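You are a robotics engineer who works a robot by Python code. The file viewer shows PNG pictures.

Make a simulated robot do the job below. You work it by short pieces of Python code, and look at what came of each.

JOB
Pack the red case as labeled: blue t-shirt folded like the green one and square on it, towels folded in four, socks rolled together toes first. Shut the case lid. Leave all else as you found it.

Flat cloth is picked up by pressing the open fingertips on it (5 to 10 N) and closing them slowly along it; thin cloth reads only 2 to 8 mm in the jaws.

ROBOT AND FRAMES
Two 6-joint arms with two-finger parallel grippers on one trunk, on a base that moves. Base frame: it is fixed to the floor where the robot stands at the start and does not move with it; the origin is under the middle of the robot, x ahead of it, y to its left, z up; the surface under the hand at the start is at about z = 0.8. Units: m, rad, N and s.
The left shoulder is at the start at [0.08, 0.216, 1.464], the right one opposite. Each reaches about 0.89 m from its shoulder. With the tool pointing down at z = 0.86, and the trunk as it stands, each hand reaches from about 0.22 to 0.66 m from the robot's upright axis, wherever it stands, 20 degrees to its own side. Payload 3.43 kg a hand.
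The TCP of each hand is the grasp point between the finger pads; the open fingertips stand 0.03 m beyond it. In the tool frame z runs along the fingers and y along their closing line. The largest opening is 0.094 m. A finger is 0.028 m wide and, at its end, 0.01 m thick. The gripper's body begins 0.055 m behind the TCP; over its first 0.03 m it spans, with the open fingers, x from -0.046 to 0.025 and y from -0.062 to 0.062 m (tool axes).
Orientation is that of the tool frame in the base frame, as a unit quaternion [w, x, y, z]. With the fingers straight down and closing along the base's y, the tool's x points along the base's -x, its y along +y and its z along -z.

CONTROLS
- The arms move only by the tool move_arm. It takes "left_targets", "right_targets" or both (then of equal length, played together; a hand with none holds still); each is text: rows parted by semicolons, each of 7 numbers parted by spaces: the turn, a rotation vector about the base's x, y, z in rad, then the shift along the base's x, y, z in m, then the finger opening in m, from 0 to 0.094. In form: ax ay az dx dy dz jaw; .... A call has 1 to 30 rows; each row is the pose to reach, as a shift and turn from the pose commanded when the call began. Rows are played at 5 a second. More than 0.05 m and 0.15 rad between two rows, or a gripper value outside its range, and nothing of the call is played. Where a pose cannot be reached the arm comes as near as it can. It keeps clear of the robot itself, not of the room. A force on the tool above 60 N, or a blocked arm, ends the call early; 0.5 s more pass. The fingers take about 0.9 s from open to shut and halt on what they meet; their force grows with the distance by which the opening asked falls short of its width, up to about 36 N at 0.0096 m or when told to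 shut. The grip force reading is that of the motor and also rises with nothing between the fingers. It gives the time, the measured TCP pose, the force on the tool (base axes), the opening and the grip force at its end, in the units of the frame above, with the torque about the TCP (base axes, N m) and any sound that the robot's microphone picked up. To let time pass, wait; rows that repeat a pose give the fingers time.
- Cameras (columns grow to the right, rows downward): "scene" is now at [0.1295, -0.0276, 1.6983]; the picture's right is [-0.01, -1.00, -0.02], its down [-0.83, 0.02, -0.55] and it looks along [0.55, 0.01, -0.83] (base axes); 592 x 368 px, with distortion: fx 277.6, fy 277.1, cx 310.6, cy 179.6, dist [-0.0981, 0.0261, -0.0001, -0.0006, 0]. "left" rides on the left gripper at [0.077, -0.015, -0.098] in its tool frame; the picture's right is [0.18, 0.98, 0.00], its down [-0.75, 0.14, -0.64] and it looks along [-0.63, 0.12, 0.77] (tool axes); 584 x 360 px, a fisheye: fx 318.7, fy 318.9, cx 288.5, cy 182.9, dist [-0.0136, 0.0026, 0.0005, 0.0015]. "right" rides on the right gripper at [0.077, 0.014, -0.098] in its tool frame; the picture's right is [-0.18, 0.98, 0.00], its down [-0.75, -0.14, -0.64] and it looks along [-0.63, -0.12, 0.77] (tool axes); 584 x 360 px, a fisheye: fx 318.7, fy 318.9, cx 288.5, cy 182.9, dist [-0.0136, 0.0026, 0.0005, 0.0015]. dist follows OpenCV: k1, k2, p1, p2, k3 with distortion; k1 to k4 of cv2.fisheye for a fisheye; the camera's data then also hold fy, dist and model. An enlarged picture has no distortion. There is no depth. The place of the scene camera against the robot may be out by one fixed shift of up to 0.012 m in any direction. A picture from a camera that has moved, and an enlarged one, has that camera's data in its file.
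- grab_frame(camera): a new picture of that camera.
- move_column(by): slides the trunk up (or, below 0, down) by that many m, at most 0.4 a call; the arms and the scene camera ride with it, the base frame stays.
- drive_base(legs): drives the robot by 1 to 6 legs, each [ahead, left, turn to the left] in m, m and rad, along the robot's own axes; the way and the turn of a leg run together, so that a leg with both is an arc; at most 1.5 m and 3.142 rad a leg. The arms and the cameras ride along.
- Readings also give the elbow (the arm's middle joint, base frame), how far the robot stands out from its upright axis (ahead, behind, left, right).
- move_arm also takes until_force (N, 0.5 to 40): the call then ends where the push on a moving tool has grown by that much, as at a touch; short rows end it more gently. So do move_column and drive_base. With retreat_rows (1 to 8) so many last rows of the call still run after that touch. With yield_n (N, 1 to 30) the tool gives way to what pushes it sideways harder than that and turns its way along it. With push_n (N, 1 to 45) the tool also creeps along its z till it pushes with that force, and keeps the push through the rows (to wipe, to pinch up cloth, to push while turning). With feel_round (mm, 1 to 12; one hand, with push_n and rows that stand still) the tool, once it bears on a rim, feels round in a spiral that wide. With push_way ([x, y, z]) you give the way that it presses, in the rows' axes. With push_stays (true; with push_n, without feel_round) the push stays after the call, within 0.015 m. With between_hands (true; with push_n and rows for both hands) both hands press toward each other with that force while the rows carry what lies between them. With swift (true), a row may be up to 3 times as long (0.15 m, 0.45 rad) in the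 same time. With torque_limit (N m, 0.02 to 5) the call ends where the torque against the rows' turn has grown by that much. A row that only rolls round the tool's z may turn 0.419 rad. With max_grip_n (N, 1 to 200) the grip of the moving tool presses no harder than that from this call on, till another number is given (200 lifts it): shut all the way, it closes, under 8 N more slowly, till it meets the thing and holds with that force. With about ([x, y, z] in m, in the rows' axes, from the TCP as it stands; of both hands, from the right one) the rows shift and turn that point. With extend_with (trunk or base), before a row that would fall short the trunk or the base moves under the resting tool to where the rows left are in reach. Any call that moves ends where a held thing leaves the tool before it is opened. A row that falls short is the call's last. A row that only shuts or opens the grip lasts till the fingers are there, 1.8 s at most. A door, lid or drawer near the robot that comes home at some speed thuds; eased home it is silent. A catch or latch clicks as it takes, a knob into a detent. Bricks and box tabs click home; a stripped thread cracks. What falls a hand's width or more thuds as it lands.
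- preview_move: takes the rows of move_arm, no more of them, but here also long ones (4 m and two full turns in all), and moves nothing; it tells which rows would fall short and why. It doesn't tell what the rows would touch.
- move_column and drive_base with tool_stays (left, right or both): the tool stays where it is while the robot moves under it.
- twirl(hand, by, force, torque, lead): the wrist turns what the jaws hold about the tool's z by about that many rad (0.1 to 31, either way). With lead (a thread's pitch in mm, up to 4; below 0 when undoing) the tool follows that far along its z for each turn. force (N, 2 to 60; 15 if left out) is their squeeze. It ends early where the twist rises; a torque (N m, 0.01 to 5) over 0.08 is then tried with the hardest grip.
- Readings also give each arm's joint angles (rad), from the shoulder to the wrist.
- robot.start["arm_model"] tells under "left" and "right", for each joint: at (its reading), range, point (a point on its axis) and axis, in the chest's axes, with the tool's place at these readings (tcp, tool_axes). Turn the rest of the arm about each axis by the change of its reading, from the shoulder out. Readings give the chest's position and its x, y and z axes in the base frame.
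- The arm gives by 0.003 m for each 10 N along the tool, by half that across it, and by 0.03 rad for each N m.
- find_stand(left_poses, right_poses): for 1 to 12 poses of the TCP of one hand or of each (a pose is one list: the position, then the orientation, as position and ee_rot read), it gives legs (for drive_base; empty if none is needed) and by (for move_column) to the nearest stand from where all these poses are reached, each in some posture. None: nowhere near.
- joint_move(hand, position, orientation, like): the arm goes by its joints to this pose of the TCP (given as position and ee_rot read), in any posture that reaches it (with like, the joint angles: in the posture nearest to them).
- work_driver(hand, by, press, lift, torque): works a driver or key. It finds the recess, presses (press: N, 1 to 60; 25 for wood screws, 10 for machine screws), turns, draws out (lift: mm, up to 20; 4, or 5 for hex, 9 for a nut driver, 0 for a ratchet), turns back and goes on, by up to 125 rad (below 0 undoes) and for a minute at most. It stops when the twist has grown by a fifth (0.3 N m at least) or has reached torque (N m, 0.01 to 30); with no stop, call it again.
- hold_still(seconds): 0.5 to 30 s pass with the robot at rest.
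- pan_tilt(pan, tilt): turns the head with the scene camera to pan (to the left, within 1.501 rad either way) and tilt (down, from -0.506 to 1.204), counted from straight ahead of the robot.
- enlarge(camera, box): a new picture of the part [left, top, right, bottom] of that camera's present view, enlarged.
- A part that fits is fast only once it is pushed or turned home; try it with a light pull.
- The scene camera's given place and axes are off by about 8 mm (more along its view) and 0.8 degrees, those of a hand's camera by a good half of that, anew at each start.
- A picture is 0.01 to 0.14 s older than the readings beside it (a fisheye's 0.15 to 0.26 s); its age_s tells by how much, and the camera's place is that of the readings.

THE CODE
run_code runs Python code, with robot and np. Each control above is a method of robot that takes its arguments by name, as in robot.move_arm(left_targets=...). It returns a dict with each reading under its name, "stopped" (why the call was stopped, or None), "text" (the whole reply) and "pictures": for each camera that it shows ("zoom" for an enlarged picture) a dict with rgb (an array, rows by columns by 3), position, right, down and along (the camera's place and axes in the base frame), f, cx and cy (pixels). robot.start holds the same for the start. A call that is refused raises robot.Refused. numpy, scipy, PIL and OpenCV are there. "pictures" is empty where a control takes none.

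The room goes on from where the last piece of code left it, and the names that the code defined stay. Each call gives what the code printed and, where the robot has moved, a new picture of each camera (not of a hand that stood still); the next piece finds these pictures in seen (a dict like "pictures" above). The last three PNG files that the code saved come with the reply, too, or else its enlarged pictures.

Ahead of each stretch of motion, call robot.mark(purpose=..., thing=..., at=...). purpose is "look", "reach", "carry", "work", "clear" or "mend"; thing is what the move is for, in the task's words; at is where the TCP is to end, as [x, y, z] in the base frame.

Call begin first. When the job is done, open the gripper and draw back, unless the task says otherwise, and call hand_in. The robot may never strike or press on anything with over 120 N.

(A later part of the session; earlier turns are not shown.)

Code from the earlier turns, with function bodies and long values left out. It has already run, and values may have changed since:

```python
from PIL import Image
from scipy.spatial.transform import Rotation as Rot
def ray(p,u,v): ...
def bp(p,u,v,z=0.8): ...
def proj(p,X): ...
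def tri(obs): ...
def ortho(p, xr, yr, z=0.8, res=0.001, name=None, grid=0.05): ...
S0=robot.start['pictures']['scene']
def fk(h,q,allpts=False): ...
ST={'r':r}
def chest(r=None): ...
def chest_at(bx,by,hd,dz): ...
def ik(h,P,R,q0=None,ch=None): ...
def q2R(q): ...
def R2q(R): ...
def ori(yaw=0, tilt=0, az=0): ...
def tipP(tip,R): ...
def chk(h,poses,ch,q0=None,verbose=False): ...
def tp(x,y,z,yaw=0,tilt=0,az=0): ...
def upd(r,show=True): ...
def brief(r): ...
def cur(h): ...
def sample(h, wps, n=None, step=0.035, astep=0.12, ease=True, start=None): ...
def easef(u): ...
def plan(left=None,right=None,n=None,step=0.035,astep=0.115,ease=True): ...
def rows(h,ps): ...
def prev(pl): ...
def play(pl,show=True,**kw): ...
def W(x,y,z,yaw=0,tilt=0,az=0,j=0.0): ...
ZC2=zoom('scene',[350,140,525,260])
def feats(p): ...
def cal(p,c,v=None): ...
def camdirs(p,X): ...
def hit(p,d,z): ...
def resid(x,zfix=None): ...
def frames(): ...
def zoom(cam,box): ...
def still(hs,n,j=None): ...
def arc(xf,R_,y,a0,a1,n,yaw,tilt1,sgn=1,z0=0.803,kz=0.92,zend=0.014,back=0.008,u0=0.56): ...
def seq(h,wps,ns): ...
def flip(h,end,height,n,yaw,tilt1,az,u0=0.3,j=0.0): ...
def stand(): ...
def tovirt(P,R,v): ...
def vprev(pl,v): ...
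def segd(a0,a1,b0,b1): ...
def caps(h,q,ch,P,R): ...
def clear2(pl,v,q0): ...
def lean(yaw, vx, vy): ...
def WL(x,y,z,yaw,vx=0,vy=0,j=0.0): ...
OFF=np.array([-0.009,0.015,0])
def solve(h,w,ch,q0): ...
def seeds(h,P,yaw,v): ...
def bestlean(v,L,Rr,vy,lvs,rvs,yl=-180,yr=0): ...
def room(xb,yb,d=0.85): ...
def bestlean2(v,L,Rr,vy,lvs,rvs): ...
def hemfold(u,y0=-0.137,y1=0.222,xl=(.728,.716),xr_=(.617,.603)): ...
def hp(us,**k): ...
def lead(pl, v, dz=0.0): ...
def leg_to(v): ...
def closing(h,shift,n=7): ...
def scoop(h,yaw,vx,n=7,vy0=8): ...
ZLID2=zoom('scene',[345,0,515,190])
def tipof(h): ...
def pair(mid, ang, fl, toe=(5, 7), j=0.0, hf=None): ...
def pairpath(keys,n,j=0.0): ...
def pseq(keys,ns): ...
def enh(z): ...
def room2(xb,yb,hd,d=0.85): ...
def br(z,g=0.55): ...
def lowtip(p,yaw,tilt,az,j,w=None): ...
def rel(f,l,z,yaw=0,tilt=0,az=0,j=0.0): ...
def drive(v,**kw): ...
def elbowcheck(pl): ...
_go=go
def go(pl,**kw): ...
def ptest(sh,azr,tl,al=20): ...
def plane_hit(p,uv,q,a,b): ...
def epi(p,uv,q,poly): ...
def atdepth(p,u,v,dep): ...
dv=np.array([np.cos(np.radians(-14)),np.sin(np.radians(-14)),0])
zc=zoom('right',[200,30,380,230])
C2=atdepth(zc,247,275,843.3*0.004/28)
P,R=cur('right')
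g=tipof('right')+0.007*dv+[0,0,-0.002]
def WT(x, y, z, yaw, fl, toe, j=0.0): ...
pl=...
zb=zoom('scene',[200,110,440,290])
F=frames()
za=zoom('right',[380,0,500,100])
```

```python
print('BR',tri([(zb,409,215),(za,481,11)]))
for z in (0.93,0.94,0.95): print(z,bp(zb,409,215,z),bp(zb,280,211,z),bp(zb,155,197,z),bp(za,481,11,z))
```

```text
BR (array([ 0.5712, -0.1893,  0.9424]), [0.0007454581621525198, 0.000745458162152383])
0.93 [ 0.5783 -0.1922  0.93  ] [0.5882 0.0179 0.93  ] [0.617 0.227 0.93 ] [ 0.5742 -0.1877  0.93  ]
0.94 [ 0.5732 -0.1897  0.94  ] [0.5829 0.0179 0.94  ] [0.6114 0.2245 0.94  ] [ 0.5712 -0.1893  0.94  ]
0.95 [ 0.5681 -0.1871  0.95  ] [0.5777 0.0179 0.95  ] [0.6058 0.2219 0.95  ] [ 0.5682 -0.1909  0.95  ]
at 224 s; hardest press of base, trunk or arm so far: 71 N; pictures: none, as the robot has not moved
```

```python
def two(x,z,fl,toeL=-35,toeR=3,yl=.217,yr=-.160,j=0.0,dxl=0.0): return {'left':WT(x+dxl,yl,z,90,fl,toeL,j),'right':WT(x,yr,z,90,fl,toeR,j)}
def plan2(ws,**k): return plan(left=[w['left'] for w in ws],right=[w['right'] for w in ws],**k)
robot.mark(purpose='work',thing='yellow towel: lay it down and fold it lengthwise',at=[0.57,0.03,0.85])
pl=plan2([two(.535,1.10,38),two(.54,1.055,33),two(.575,1.035,30),two(.63,1.012,28),two(.68,.975,28),two(.705,.945,28)],step=0.022)
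print(len(pl['left']));r=go(pl)
zb=zoom('scene',[200,130,440,290]);_=ortho(zb,(0.40,0.85),(-0.28,0.36),z=0.804,res=0.0008,name='o1.png')
```

```text
16
t=228.3 stop=None
 l p=[0.6944 0.2344 0.9666] tip=[0.7059 0.2171 0.945 ] F=[1.5, 2.1, -2.1] w=0.0030 g=36.2 q=[ 0.22  0.43  0.    1.03  0.76 -1.24  1.01]
 r p=[ 0.6911 -0.1615  0.9717] tip=[ 0.7052 -0.16    0.9452] F=[0.1, -0.2, -1.1] w=0.0030 g=35.8 q=[-0.03  0.3   0.    1.37  0.03 -1.17 -1.56]
  > left joints allow a turn about the tool's z of: [4.014, -1.92]
  > right joints allow a turn about the tool's z of: [4.538, -1.396]
  > hardest press of base, trunk or arm so far: 71 N
  > stops so far: 2
at 229 s; hardest press of base, trunk or arm so far: 71 N; pictures: scene, right, left, o1.png
```

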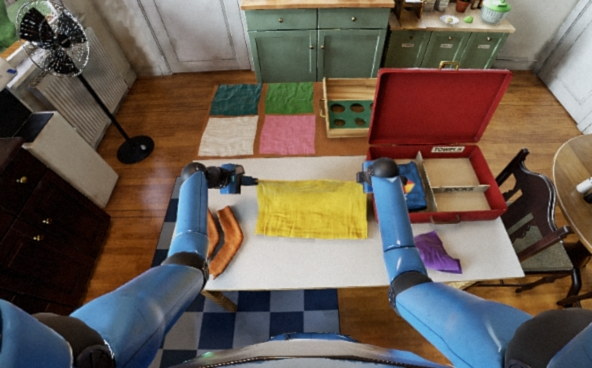

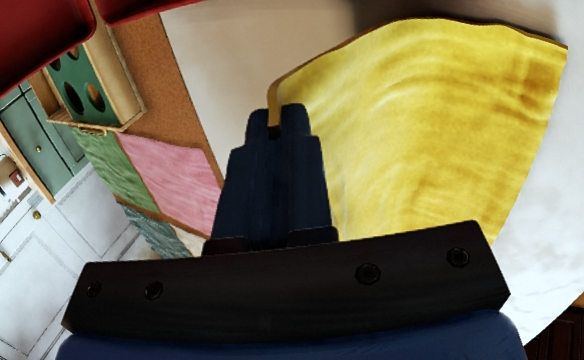

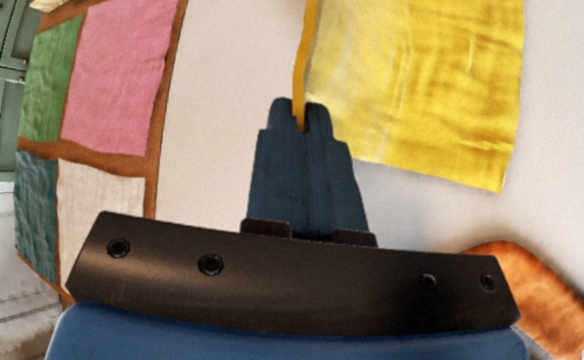

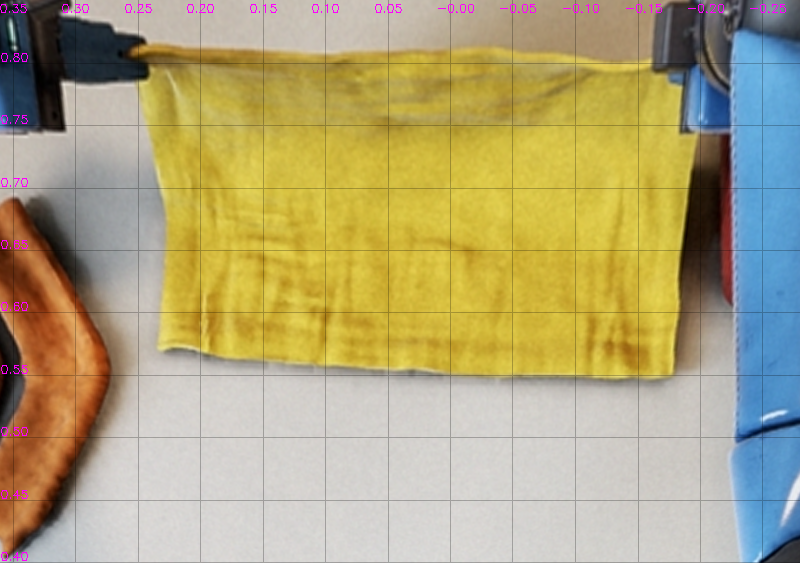

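```python
F=frames();print(bp(F['left'],501,192,0.804),bp(F['right'],567,47,0.804))
def two2(L,Rr,flL,flR,toeL=-32,toeR=3,j=0.0): return {'left':WT(*L,90,flL,toeL,j),'right':WT(*Rr,90,flR,toeR,j)}
pl=plan2([two2((.70,.215,.912),(.69,-.161,.912),30,32),two2((.66,.214,.880),(.645,-.162,.880),32,38),two2((.62,.213,.848),(.603,-.163,.846),32,42,-30),two2((.592,.213,.824),(.574,-.164,.821),32,45,-28)],step=0.02)
r=go(pl)
zb=zoom('scene',[200,130,440,290]);_=ortho(zb,(0.40,0.85),(-0.28,0.36),z=0.808,res=0.0008,name='o1.png')
```

```text
[0.5675 0.2316 0.804 ] [ 0.544  -0.1748  0.804 ]
t=231.0 stop=None
 l p=[0.5779 0.2269 0.8471] tip=[0.592  0.2129 0.8246] F=[1.2, -0.5, -1.3] w=0.0030 g=36.2 q=[ 0.22  0.1   0.    1.13  0.77 -0.94  0.83]
 r p=[ 0.5526 -0.1661  0.8422] tip=[ 0.5736 -0.1645  0.8209] F=[1.5, -1.1, -0.2] w=0.0030 g=36.2 q=[-0.04 -0.13  0.    1.34  0.04 -0.43 -1.59]
  > left joints allow a turn about the tool's z of: [3.84, -2.094]
  > right joints allow a turn about the tool's z of: [4.538, -1.396]
  > hardest press of base, trunk or arm so far: 71 N
  > stops so far: 2
at 231 s; hardest press of base, trunk or arm so far: 71 N; pictures: scene, right, left, o1.png
```

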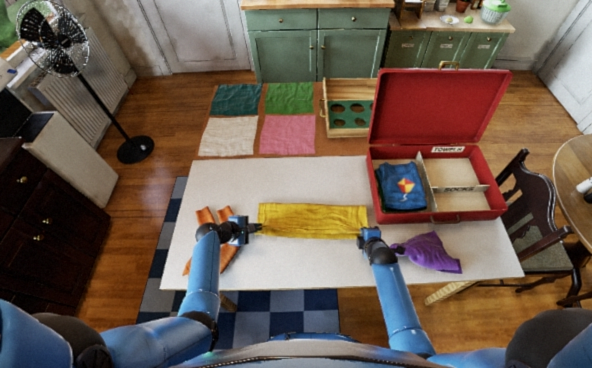

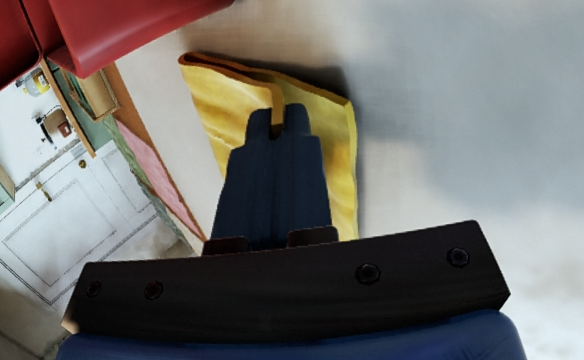

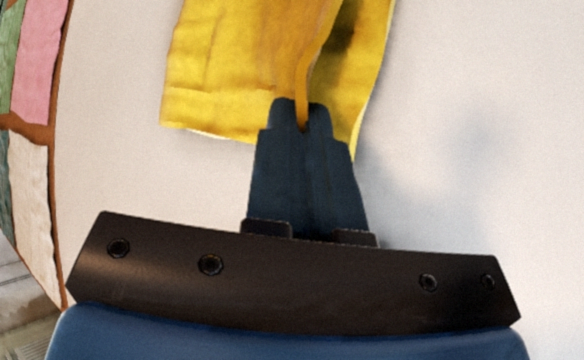

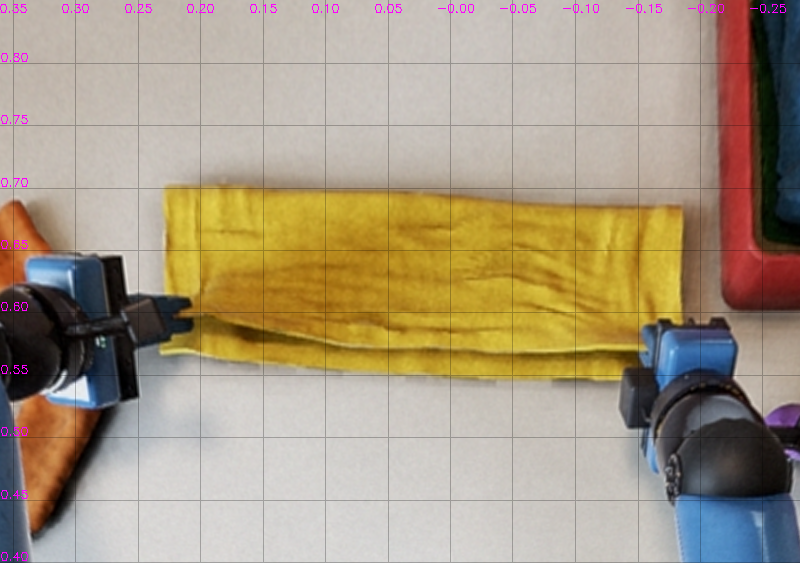

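```python
robot.mark(purpose='clear',thing='yellow towel',at=[0.52,0.03,0.9])
ws=[two2((.586,.213,.825),(.568,-.163,.823),32,45,-28,3,0.0),two2((.584,.214,.827),(.566,-.163,.826),32,45,-28,3,0.02),two2((.555,.232,.838),(.53,-.163,.836),30,42,-24,3,0.024),two2((.56,.215,.90),(.53,-.16,.90),15,20,-10,0,0.04)]
pl={h:seq(h,[w[h] for w in ws],[1,3,3,4]) for h in ['left','right']}
r=go(pl)
zb=zoom('scene',[200,130,440,290]);_=ortho(zb,(0.40,0.85),(-0.28,0.36),z=0.808,res=0.0008,name='o1.png')
```

```text
t=233.8 stop=None
 l p=[0.5523 0.22   0.9281] tip=[0.5599 0.2149 0.8995] F=[0.1, 0.5, -1.3] w=0.0403 g=0.0 q=[ 0.03  0.03  0.    1.61  0.19 -1.38  1.5 ]
 r p=[ 0.5196 -0.1597  0.9283] tip=[ 0.5298 -0.1595  0.9001] F=[-0.1, -1.7, -0.4] w=0.0396 g=0.0 q=[-0.09 -0.11  0.    1.76 -0.04 -1.3  -1.48]
  > left joints allow a turn about the tool's z of: [4.538, -1.396]
  > right joints allow a turn about the tool's z of: [4.363, -1.396]
  > hardest press of base, trunk or arm so far: 71 N
  > stops so far: 2
at 234 s; hardest press of base, trunk or arm so far: 71 N; pictures: scene, right, left, o1.png
```

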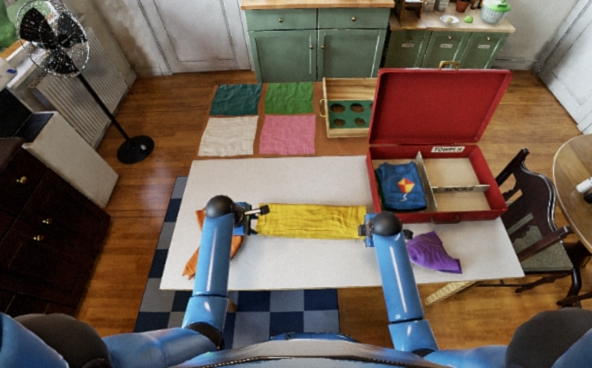

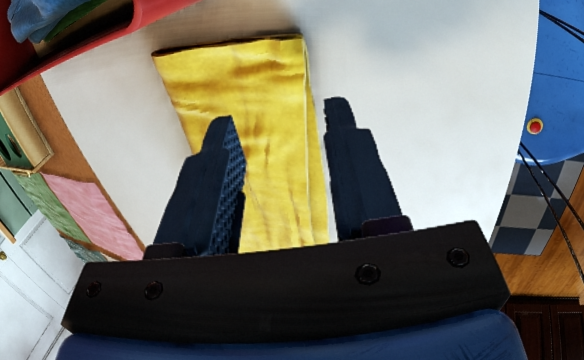

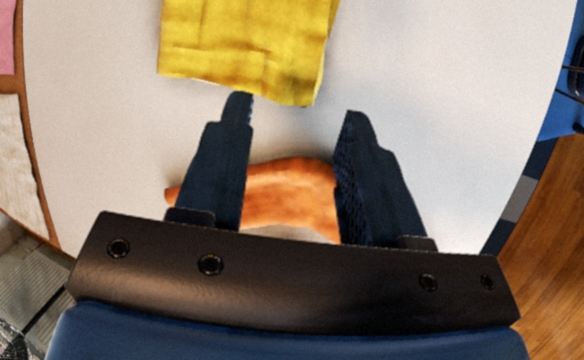

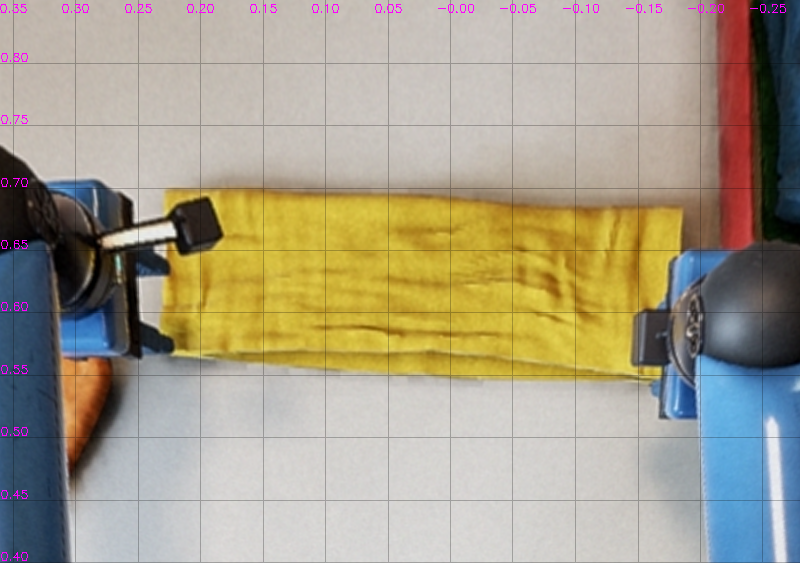

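```python
robot.mark(purpose='reach',thing='yellow towel, middle of the strip',at=[0.623,0.0225,0.838])
pl=plan(left=[W(.56,.29,.97,40,10,0,.06)],right=[W(.61,.0,.87,15,0,0,.062),W(.623,.0225,.83,-2.8,0,0,.062),W(.623,.0225,.809,-2.8,0,0,.062)])
r=go(pl)
r=play(still(['right'],5),push_n=8)
robot.mark(purpose='work',thing='yellow towel: pinch the middle',at=[0.623,0.0225,0.838])
r=play({'right':closing('right',[0,0,0],n=9)},push_n=8)
z=zoom('right',[130,0,450,240]);Image.fromarray(z['rgb']).save('z1.png')
```

```text
NOT PLAYED: right hand would fall short: row 15, 16 (row 15: the arm is stretched; short by 0.004 m and 0.017 rad; the last pose is in reach with the trunk moved by -0.15 m; with extend_with the robot looks for a place from which the rows are in reach)
Traceback (most recent call last):
  File "code105", line 4, in <module>
    r=go(pl)
  File "code86", line 15, in go
    r=_go(pl,**kw)
  File "code31", line 5, in go
    print('NOT PLAYED:',q['text']); raise RuntimeError('preview')
                                    ^^^^^^^^^^^^^^^^^^^^^^^^^^^^^
RuntimeError: preview
at 234 s; hardest press of base, trunk or arm so far: 71 N; pictures: scene
```

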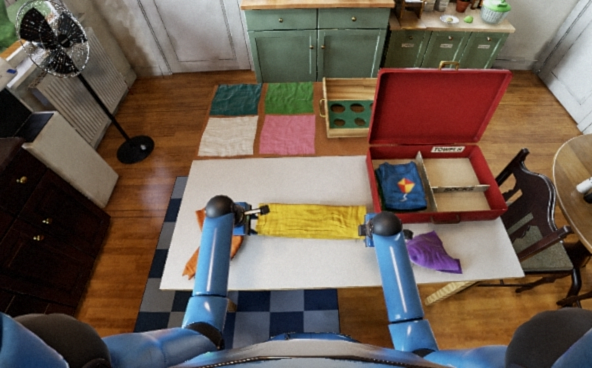

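```python
r=drive((0.18,0.04,0.0))
pl=plan(left=[W(.64,.29,.97,40,10,0,.06)],right=[W(.625,.0,.87,15,0,0,.062),W(.623,.0225,.83,-2.8,0,0,.062),W(.623,.0225,.809,-2.8,0,0,.062)])
r=go(pl)
r=play(still(['right'],5),push_n=8)
robot.mark(purpose='work',thing='yellow towel: pinch the middle',at=[0.623,0.0225,0.838])
r=play({'right':closing('right',[0,0,0],n=9)},push_n=8)
z=zoom('right',[130,0,450,240]);Image.fromarray(z['rgb']).save('z1.png')
```

```text
t=235.8 stop=None
 l p=[0.6821 0.225  0.9292] tip=[0.6898 0.2198 0.9007] F=[0.4, 0.9, -1.3] w=0.0403 g=0.0 q=[ 0.02  0.04  0.    1.6   0.19 -1.38  1.51]
 r p=[ 0.6471 -0.1543  0.929 ] tip=[ 0.6574 -0.1542  0.9008] F=[-1.0, -1.2, -0.7] w=0.0396 g=0.1 q=[-0.08 -0.11  0.    1.75 -0.03 -1.3  -1.48]
  > hardest press of base, trunk or arm so far: 71 N
  > stops so far: 2
stand [0.1835 0.0389 0.001  0.0331]
ELBOW near trunk [('right', 7, np.float64(0.122), np.float64(-0.176)), ('right', 8, np.float64(0.131), np.float64(-0.171)), ('right', 9, np.float64(0.139), np.float64(-0.166)), ('right', 10, np.float64(0.147), np.float64(-0.161)), ('right', 11, np.float64(0.151), np.float64(-0.157)), ('right', 12, np.float64(0.156), np.float64(-0.152))]
Traceback (most recent call last):
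  File "code106", line 4, in <module>
    r=go(pl)
  File "code86", line 14, in go
    if bad: print('ELBOW near trunk',bad[:6]);raise RuntimeError('elbow')
                                              ^^^^^^^^^^^^^^^^^^^^^^^^^^^
RuntimeError: elbow
at 236 s; hardest press of base, trunk or arm so far: 71 N; pictures: scene, right, left
```

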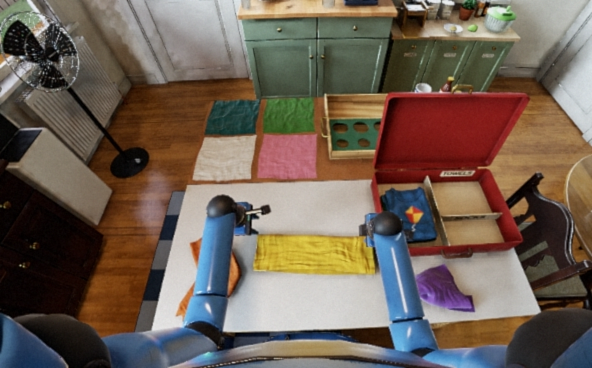

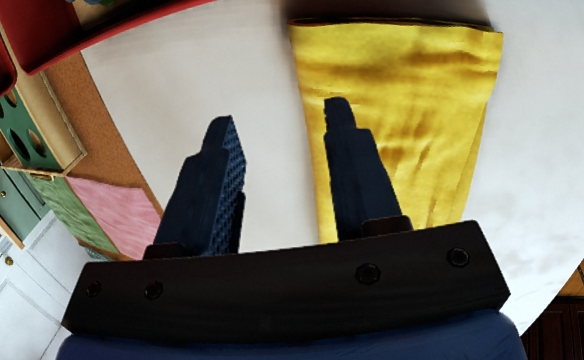

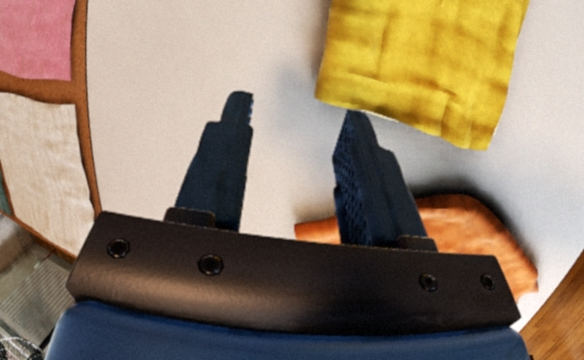

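```python
def elbowcheck(pl):
    ch=chest();s=stand();c,n=np.cos(s[2]),np.sin(s[2]);off=np.array([c*OFF[0]-n*OFF[1],n*OFF[0]+c*OFF[1],0]);bad=[]
    for h,ps in pl.items():
        q=np.array(ST['r'][h+'_joint angles'],float)
        for i,(P,R,j) in enumerate(ps):
            q,e,m=ik(h,P+off,R,q,ch)
            el=ch[1]@fk(h,q,True)[2][3]+ch[0];d=el[:2]-s[:2];f,l=c*d[0]+n*d[1],-n*d[0]+c*d[1]
            if e<0.01 and np.hypot(max(f-0.015,0),l)<0.192: bad.append((h,i,round(float(f),3),round(float(l),3)))
    return bad
F=frames()
print([bp(F['right'],*uv,0.808) for uv in [(289,24),(502,33)]],[bp(F['left'],*uv,0.808) for uv in [(314,98),(487,150)]])
r=go(pl)
r=play(still(['right'],5),push_n=8)
robot.mark(purpose='work',thing='yellow towel: pinch the middle',at=[0.623,0.0225,0.838])
r=play({'right':closing('right',[0,0,0],n=9)},push_n=8)
z=zoom('right',[130,0,450,240]);Image.fromarray(z['rgb']).save('z1.png')
```

```text
[array([ 0.6807, -0.1827,  0.808 ]), array([ 0.5391, -0.1771,  0.808 ])] [array([0.6928, 0.2277, 0.808 ]), array([0.552 , 0.2276, 0.808 ])]
t=240.6 stop=None
 l p=[0.6363 0.2897 0.9979] tip=[0.6415 0.2897 0.9683] F=[0.8, 0.4, 0.9] w=0.0603 g=0.2 q=[ 0.11 -0.03  0.    1.92  0.02 -1.71  0.6 ]
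 r p=[0.625  0.0222 0.8386] tip=[0.6249 0.0223 0.8086] F=[0.4, 0.0, 2.1] w=0.0614 g=0.0 q=[-0.5   0.22  0.    1.12  0.   -1.34  0.55]
  > left joints allow a turn about the tool's z of: [3.491, -2.269]
  > right joints allow a turn about the tool's z of: [2.443, -3.491]
  > hardest press of base, trunk or arm so far: 71 N
  > stops so far: 2
t=241.8 stop=None
 l p=[0.6359 0.2894 0.9981] tip=[0.6411 0.2894 0.9685] F=[0.7, 0.4, 0.9] w=0.0603 g=0.0 q=[ 0.11 -0.03  0.    1.92  0.02 -1.71  0.6 ]
 r p=[0.625  0.0224 0.8366] tip=[0.6249 0.0225 0.8066] F=[0.3, -0.6, 7.3] w=0.0614 g=0.1 q=[-0.5   0.22  0.    1.11 -0.   -1.33  0.55]
  > right joints allow a turn about the tool's z of: [2.443, -3.491]
  > hardest press of base, trunk or arm so far: 71 N
  > stops so far: 2
t=246.4 stop=None
 l p=[0.6357 0.2896 0.9983] tip=[0.6409 0.2896 0.9687] F=[0.6, -0.1, 0.2] w=0.0603 g=0.1 q=[ 0.11 -0.03  0.    1.92  0.02 -1.71  0.6 ]
 r p=[0.6251 0.0215 0.8371] tip=[0.6249 0.0214 0.8071] F=[-0.8, -2.5, 7.7] w=0.0096 g=31.5 q=[-0.5   0.22  0.    1.11 -0.   -1.33  0.55]
  > right joints allow a turn about the tool's z of: [2.443, -3.491]
  > hardest press of base, trunk or arm so far: 71 N
  > stops so far: 2
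at 246 s; hardest press of base, trunk or arm so far: 71 N; pictures: scene, right, left, z1.png
```

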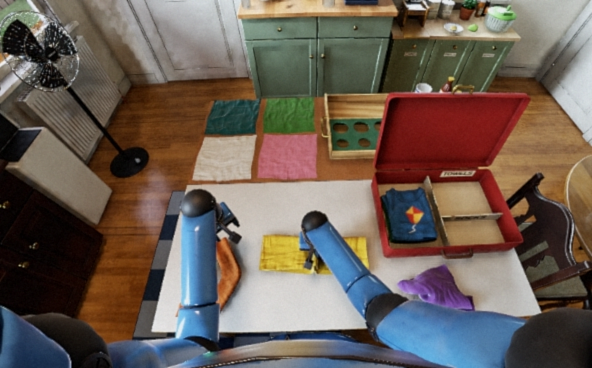

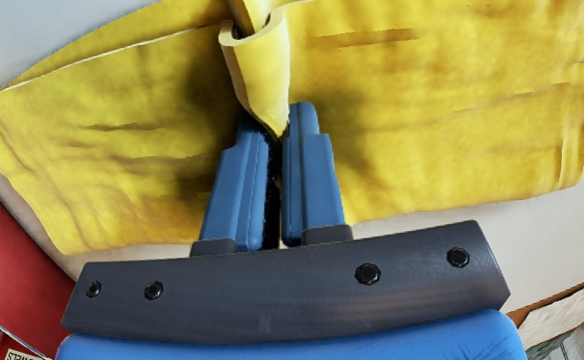

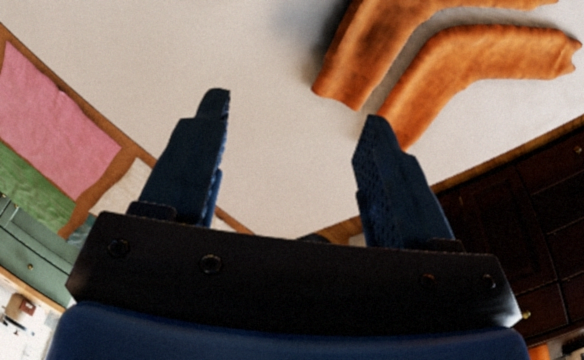

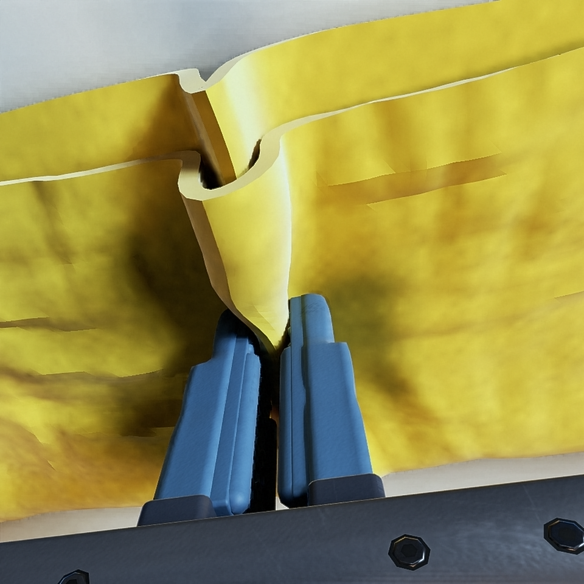

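```python
robot.mark(purpose='carry',thing='yellow towel',at=[0.826,-0.50,0.86])
pl=plan(right=[W(.625,.0215,.90,-2.8),W(.63,.0215,1.02,-2.8,12,0)],step=0.022)
r=go(pl)
zb=zoom('scene',[240,170,400,300]);Image.fromarray(zb['rgb']).save('z2.png')
```

```text
t=248.9 stop=None
 l p=[0.6364 0.2896 0.9979] tip=[0.6416 0.2896 0.9683] F=[0.2, -0.6, 0.0] w=0.0603 g=0.1 q=[ 0.11 -0.03  0.    1.92  0.02 -1.71  0.6 ]
 r p=[0.6242 0.022  1.0468] tip=[0.6305 0.0222 1.0175] F=[0.1, -1.2, -1.2] w=0.0096 g=30.4 q=[-0.56  0.1   0.    1.92 -0.12 -1.84  0.57]
  > right joints allow a turn about the tool's z of: [2.443, -3.491]
  > hardest press of base, trunk or arm so far: 71 N
  > stops so far: 2
at 250 s; hardest press of base, trunk or arm so far: 71 N; pictures: scene, right, z2.png
```

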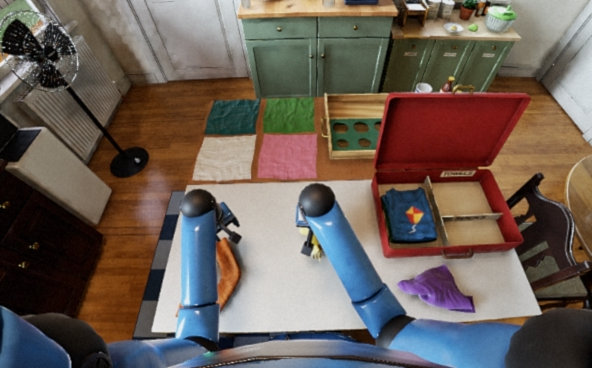

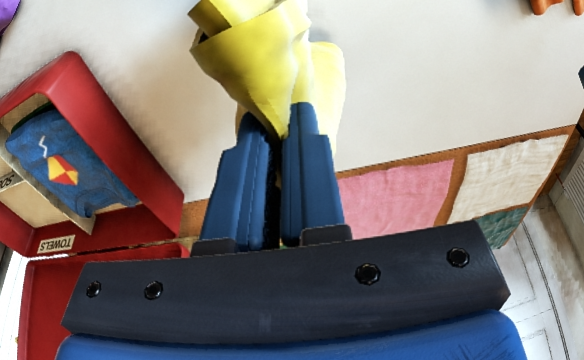

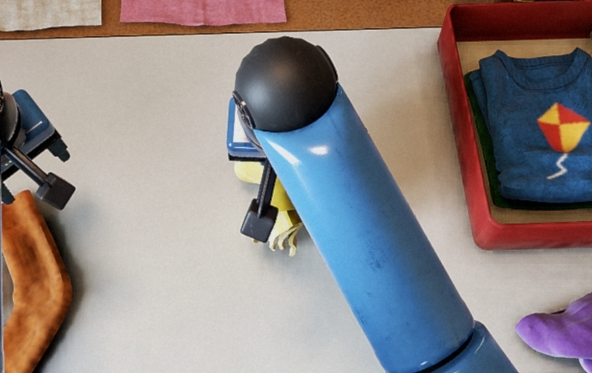

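```python
z=zoom('right',[160,0,380,180]);Image.fromarray(z['rgb']).save('z1.png')
zb=zoom('scene',[290,205,350,275]);Image.fromarray(zb['rgb']).save('z2.png')
ZC3=zoom('scene',[405,160,535,262]);Image.fromarray(ZC3['rgb']).save('z3.png')
ZC2c=cal(ZC2,'scene')
```

```text
at 250 s; hardest press of base, trunk or arm so far: 71 N; pictures: z1.png, z2.png, z3.png
```

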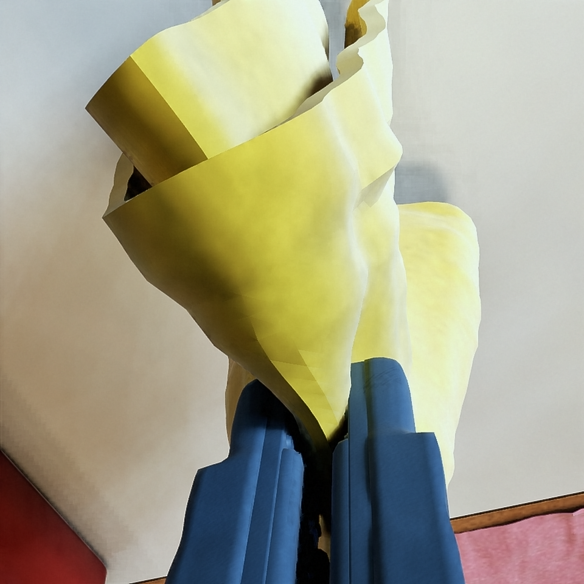

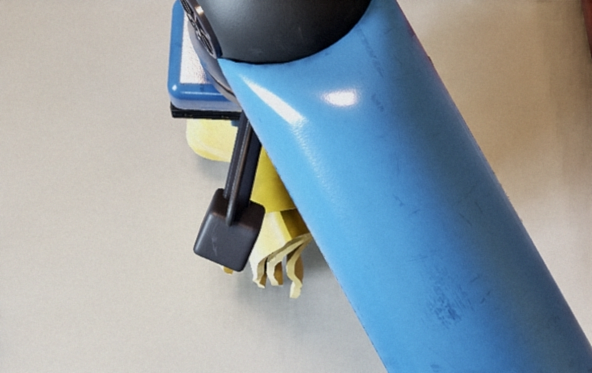

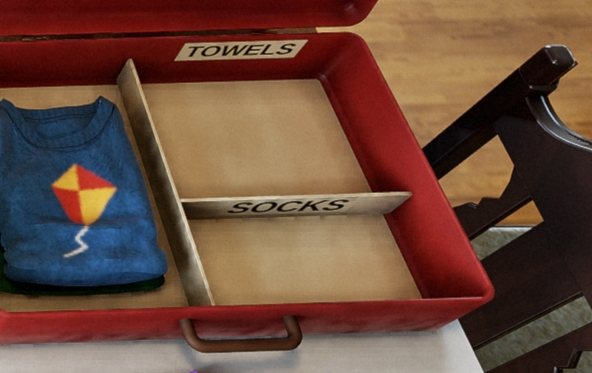

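```python
robot.mark(purpose='work',thing='yellow towel: lay the second fold flat',at=[0.63,-0.10,0.85])
def WY(x,y,z,vy,vx=0,j=0.0,yaw=-2.8): return WL(x,y,z,yaw,vx,vy,j)
pl=plan(right=[WY(.63,.065,1.005,0,8),WY(.63,.03,.975,5,4),WY(.63,-.03,.945,15),WY(.63,-.085,.895,28),WY(.63,-.12,.85,35)],step=0.022)
r=go(pl)
zb=zoom('scene',[240,170,400,300]);Image.fromarray(zb['rgb']).save('z2.png')
```

```text
t=253.9 stop=None
 l p=[0.6363 0.2897 0.9979] tip=[0.6415 0.2897 0.9683] F=[-0.6, 0.1, -1.0] w=0.0603 g=0.1 q=[ 0.11 -0.03  0.    1.92  0.02 -1.71  0.6 ]
 r p=[ 0.6295 -0.1375  0.8741] tip=[ 0.6296 -0.1203  0.8495] F=[-3.2, -0.9, 0.9] w=0.0089 g=26.9 q=[ 0.21  0.09  0.    1.28  0.59 -1.52 -0.24]
  > right joints allow a turn about the tool's z of: [3.142, -2.618]
  > hardest press of base, trunk or arm so far: 71 N
  > stops so far: 2
at 254 s; hardest press of base, trunk or arm so far: 71 N; pictures: scene, right, z2.png
```

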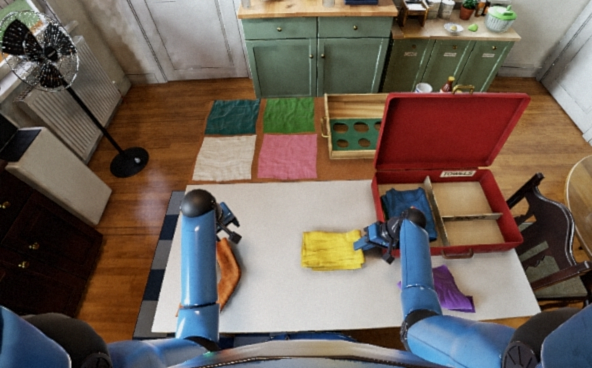

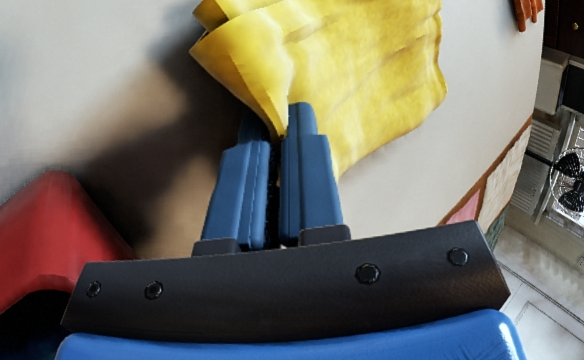

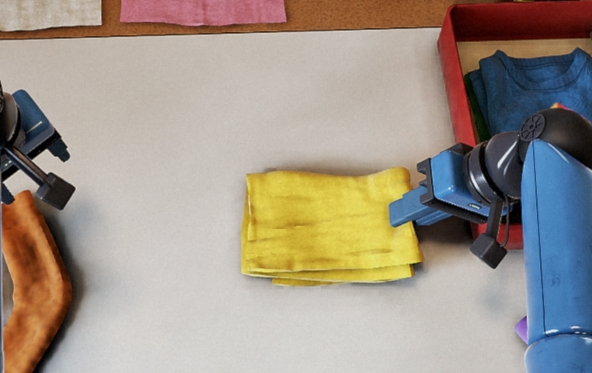

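```python
zb=zoom('scene',[292,222,376,278]);Image.fromarray(zb['rgb']).save('z2.png')
_=ortho(zb,(0.50,0.76),(-0.2,0.12),z=0.812,res=0.0005,name='o1.png',grid=0.02)
z=zoom('right',[170,0,470,200]);Image.fromarray(z['rgb']).save('z1.png')
```

```text
at 254 s; hardest press of base, trunk or arm so far: 71 N; pictures: z2.png, o1.png, z1.png
```

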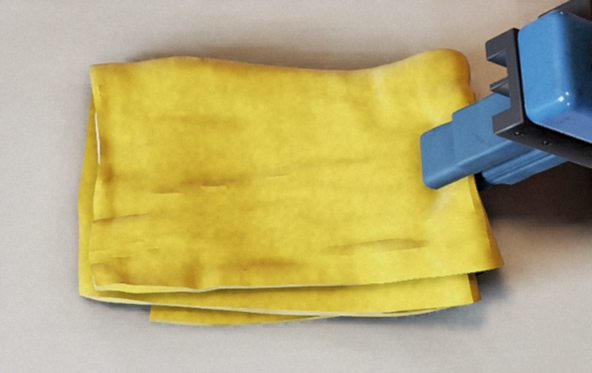

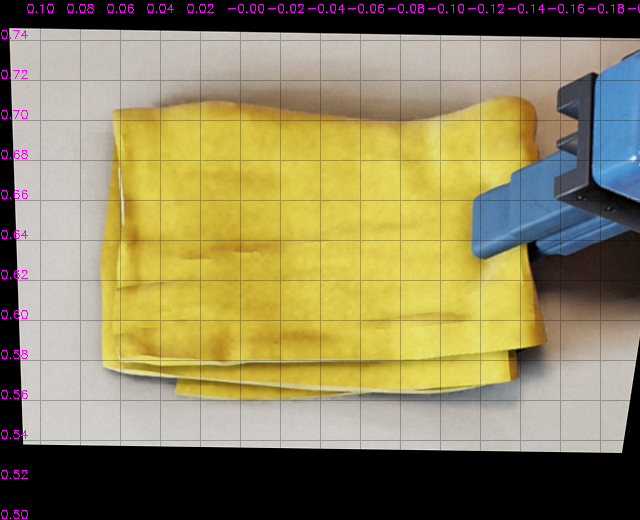

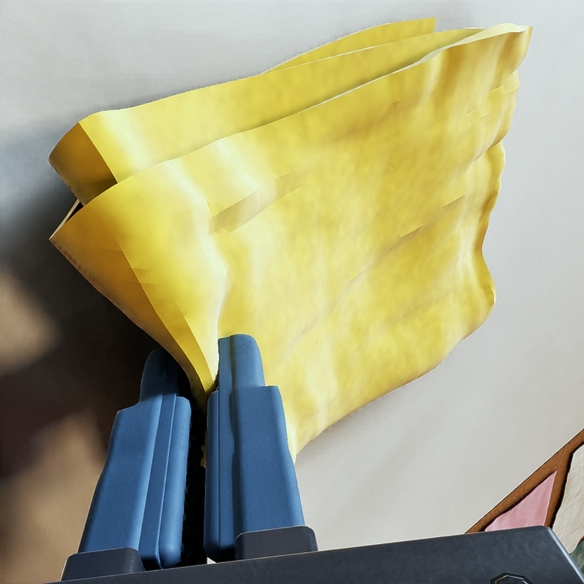

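```python
print('floor far right',tri([(ZC3,318,79),(ZC2c,387,95)]))
print('mid div top far',tri([(ZC3,130,60),(ZC2c,220,78),(ZLID2,239,220)]))
print('socks div top right',tri([(ZC3,411,193),(ZC2c,463,189),(ZLID2,383,241)]))
print('junction top',tri([(ZC3,181,200),(ZC2c,260,196),(ZLID2,291,273)]))
print('rim front right',tri([(ZC3,493,293),(ZC2c,529,275),(ZLID2,438,268)]))
print('floor', bp(ZC3,318,79,0.806),bp(ZC3,384,215,0.806),bp(ZC3,422,298,0.806),bp(ZC3,190,219,0.806),bp(ZC3,142,83,0.806))
z=zoom('scene',[365,160,535,265]);_=ortho(z,(0.55,0.98),(-0.75,-0.18),z=0.886,res=0.0007,name='o1.png',grid=0.02)
```

```text
floor far right (array([ 0.9407, -0.7041,  0.7698]), [0.0006247436698745459, 0.000624743669874344])
mid div top far (array([ 0.9218, -0.4419,  0.8436]), [0.0007087466118752425, 0.0008428569597700168, 0.0002625776990330343])
socks div top right (array([ 0.7465, -0.6938,  0.8423]), [0.0012808733579404285, 0.0009391554960501018, 0.0006675391981576861])
junction top (array([ 0.7392, -0.4465,  0.8479]), [0.0008674264449947561, 0.001324195069201396, 0.00047236870854599296])
rim front right (array([ 0.6213, -0.6974,  0.8764]), [0.00045452666239498507, 0.0006862779296718803, 0.0008350007453116195])
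floor [ 0.9159 -0.6761  0.806 ] [ 0.7377 -0.6816  0.806 ] [ 0.6439 -0.6822  0.806 ] [ 0.7363 -0.4715  0.806 ] [ 0.914  -0.4665  0.806 ]
at 254 s; hardest press of base, trunk or arm so far: 71 N; pictures: o1.png
```

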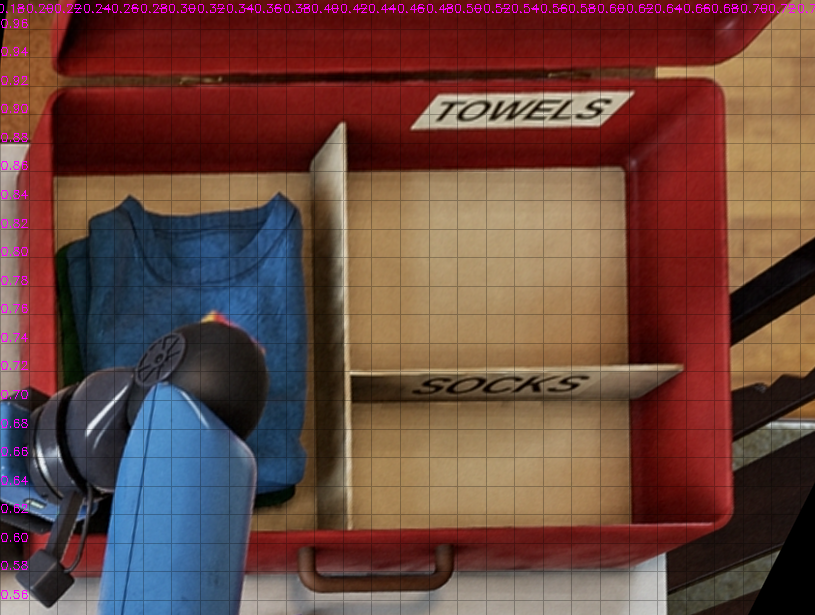

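```python
S0c=cal(S0,'scene');F=frames()
print('chair',tri([(S0c,515,134),(F['scene'],541,175)]),tri([(S0c,558,213),(F['scene'],585,272)]))
robot.mark(purpose='carry',thing='yellow towel',at=[0.826,-0.48,0.87])
pl=plan(right=[WY(.635,-.09,.92,22,6),WY(.66,-.09,1.02,5,18),WY(.70,-.16,1.115,0,30)],step=0.028)
r=go(pl)
r=drive((0.19,-0.35,0.0))
zb=zoom('scene',[300,130,460,280]);Image.fromarray(zb['rgb']).save('z2.png')
```

```text
chair (array([ 0.859 , -0.8459,  0.9275]), [0.003272314641820095, 0.003272314641819964]) (array([ 0.488 , -0.8034,  0.9484]), [0.007907419287376866, 0.007907419287376993])
t=257.0 stop=None
 l p=[0.6364 0.2895 0.9979] tip=[0.6416 0.2895 0.9683] F=[0.2, 0.4, -0.2] w=0.0603 g=0.0 q=[ 0.11 -0.03  0.    1.92  0.02 -1.71  0.6 ]
 r p=[ 0.6853 -0.1605  1.1412] tip=[ 0.7003 -0.1606  1.1152] F=[-0.5, -2.1, -0.2] w=0.0085 g=26.2 q=[-0.06  0.05  0.    2.23 -0.03 -1.76  0.09]
  > right joints allow a turn about the tool's z of: [2.793, -2.967]
  > hardest press of base, trunk or arm so far: 71 N
  > stops so far: 2
t=260.7 stop=None
 l p=[ 0.6499 -0.1178  0.9967] tip=[ 0.6551 -0.1179  0.9672] F=[-0.1, 0.8, -0.4] w=0.0603 g=0.1 q=[ 0.1  -0.02  0.    1.92  0.02 -1.73  0.61]
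 r p=[ 0.6897 -0.5677  1.1409] tip=[ 0.7047 -0.5681  1.1149] F=[0.3, -0.9, -0.7] w=0.0085 g=26.6 q=[-0.05  0.06  0.    2.23 -0.02 -1.77  0.09]
  > hardest press of base, trunk or arm so far: 71 N
  > stops so far: 2
stand [ 0.1899 -0.3539 -0.024   0.0277]
at 262 s; hardest press of base, trunk or arm so far: 71 N; pictures: scene, right, left, z2.png
```

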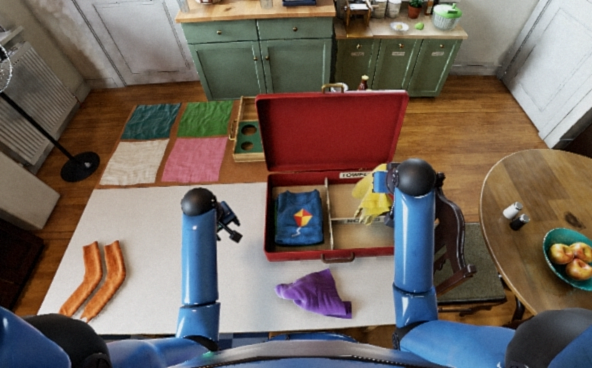

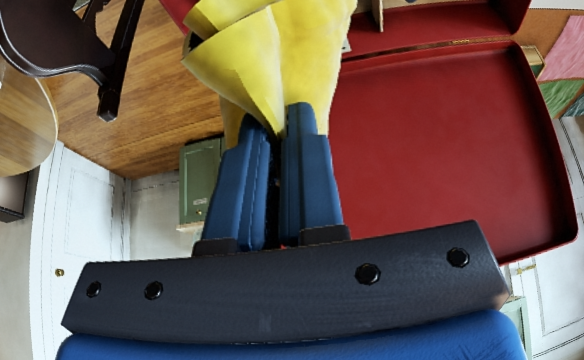

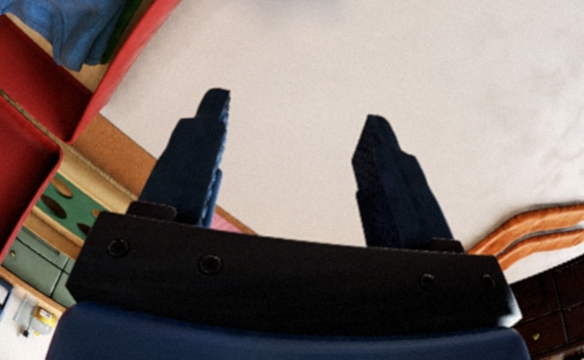

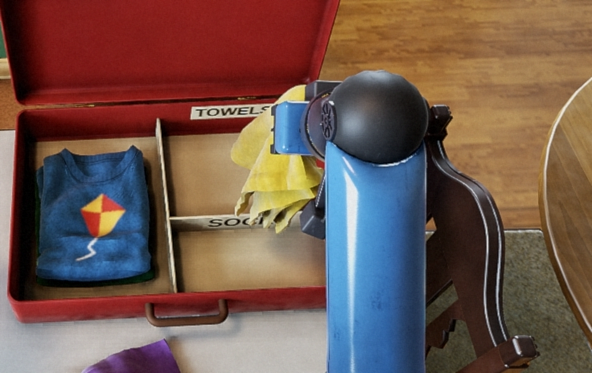

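```python
r=go(plan(right=[WY(.822,-.745,1.11,0,26,yaw=0)]),show=False)
r=upd(robot.move_column(by=-0.07),False)
pl=plan(right=[WY(.824,-.69,1.015,-4,22,yaw=0),WY(.826,-.62,.975,-12,18,yaw=0),WY(.826,-.555,.925,-22,14,yaw=0),WY(.826,-.505,.88,-30,10,yaw=0),WY(.826,-.484,.852,-33,8,yaw=0)],step=0.02)
r=go(pl)
zb=zoom('scene',[315,165,425,260]);Image.fromarray(zb['rgb']).save('z2.png')
```

```text
t=275.2 stop=None
 l p=[ 0.6498 -0.1193  0.927 ] tip=[ 0.655  -0.1194  0.8975] F=[-0.4, 0.2, -0.8] w=0.0603 g=0.0 q=[ 0.1  -0.02  0.    1.92  0.02 -1.73  0.61]
 r p=[ 0.8213 -0.4679  0.8768] tip=[ 0.8255 -0.484   0.8518] F=[2.1, -1.4, -0.6] w=0.0085 g=26.5 q=[-0.41  0.86  0.    0.28 -0.61 -1.29  0.57]
  > right joints allow a turn about the tool's z of: [2.443, -3.491]
  > hardest press of base, trunk or arm so far: 71 N
  > stops so far: 2
at 275 s; hardest press of base, trunk or arm so far: 71 N; pictures: scene, right, left, z2.png
```

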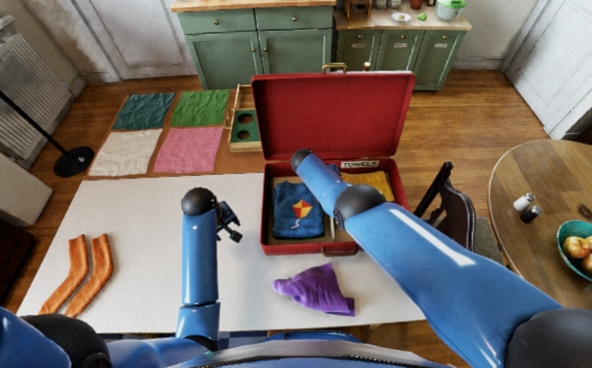

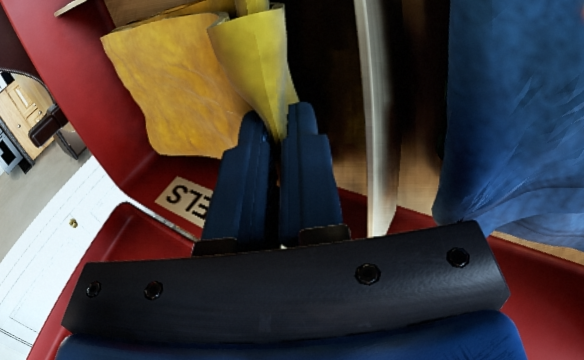

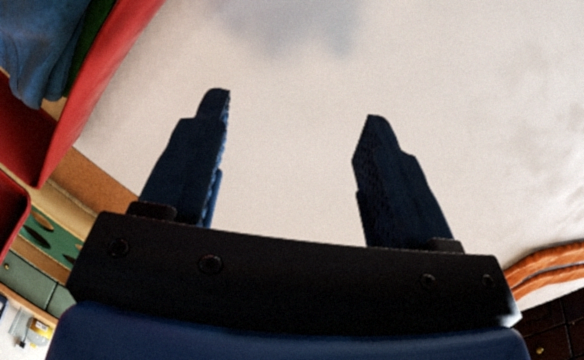

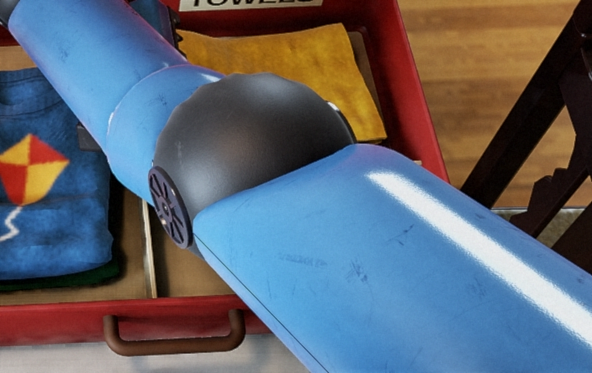

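```python
z=zoom('right',[70,0,320,190]);Image.fromarray(z['rgb']).save('z1.png')
_=ortho(z,(0.70,0.94),(-0.72,-0.42),z=0.82,res=0.0005,name='o1.png',grid=0.02)
_=ortho(zb,(0.70,0.94),(-0.72,-0.42),z=0.82,res=0.0005,name='o2.png',grid=0.02)
```

```text
at 275 s; hardest press of base, trunk or arm so far: 71 N; pictures: z1.png, o1.png, o2.png
```

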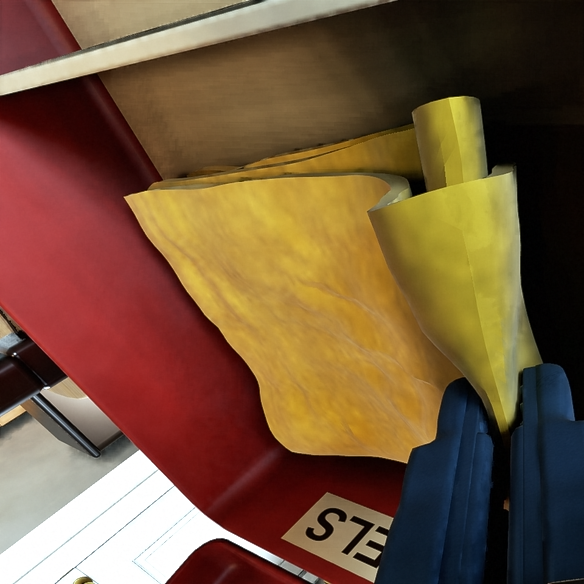

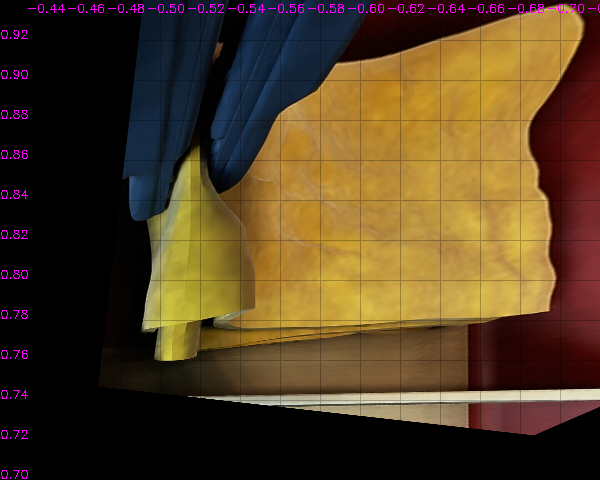

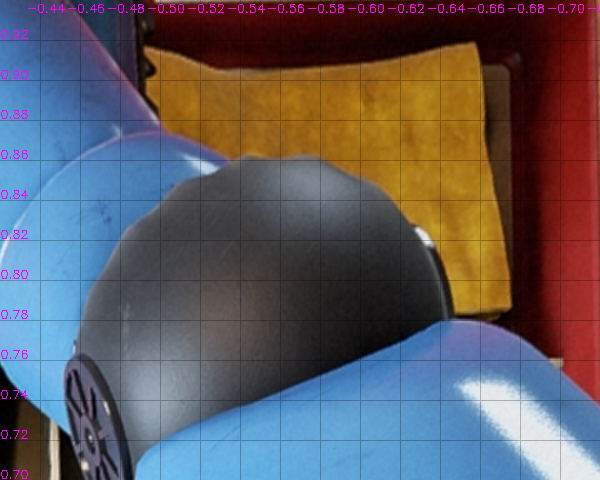

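```python
pl={'right':seq('right',[WY(.817,-.487,.838,-26,10,0.0,0),WY(.817,-.484,.842,-22,10,0.032,0),WY(.815,-.470,.858,-15,10,0.032,0),WY(.79,-.46,.91,-5,10,0.04,0),WY(.62,-.60,.95,0,10,0.05,0)],[3,3,2,2,7])}
r=go(pl)
zb=zoom('scene',[315,165,425,260]);Image.fromarray(zb['rgb']).save('z2.png')
_=ortho(zb,(0.70,0.94),(-0.72,-0.42),z=0.82,res=0.0005,name='o2.png',grid=0.02)
```

```text
t=279.4 stop=None
 l p=[ 0.6501 -0.119   0.9268] tip=[ 0.6553 -0.1191  0.8973] F=[0.8, 0.3, 0.3] w=0.0603 g=0.1 q=[ 0.1  -0.02  0.    1.92  0.02 -1.73  0.61]
 r p=[ 0.6146 -0.5997  0.9793] tip=[ 0.6199 -0.5999  0.9498] F=[-0.1, -1.6, -0.6] w=0.0511 g=0.1 q=[ 0.05 -0.06  0.    2.13  0.   -1.9  -0.08]
  > right joints allow a turn about the tool's z of: [2.967, -2.793]
  > hardest press of base, trunk or arm so far: 71 N
  > stops so far: 2
at 279 s; hardest press of base, trunk or arm so far: 71 N; pictures: scene, right, z2.png, o2.png
```

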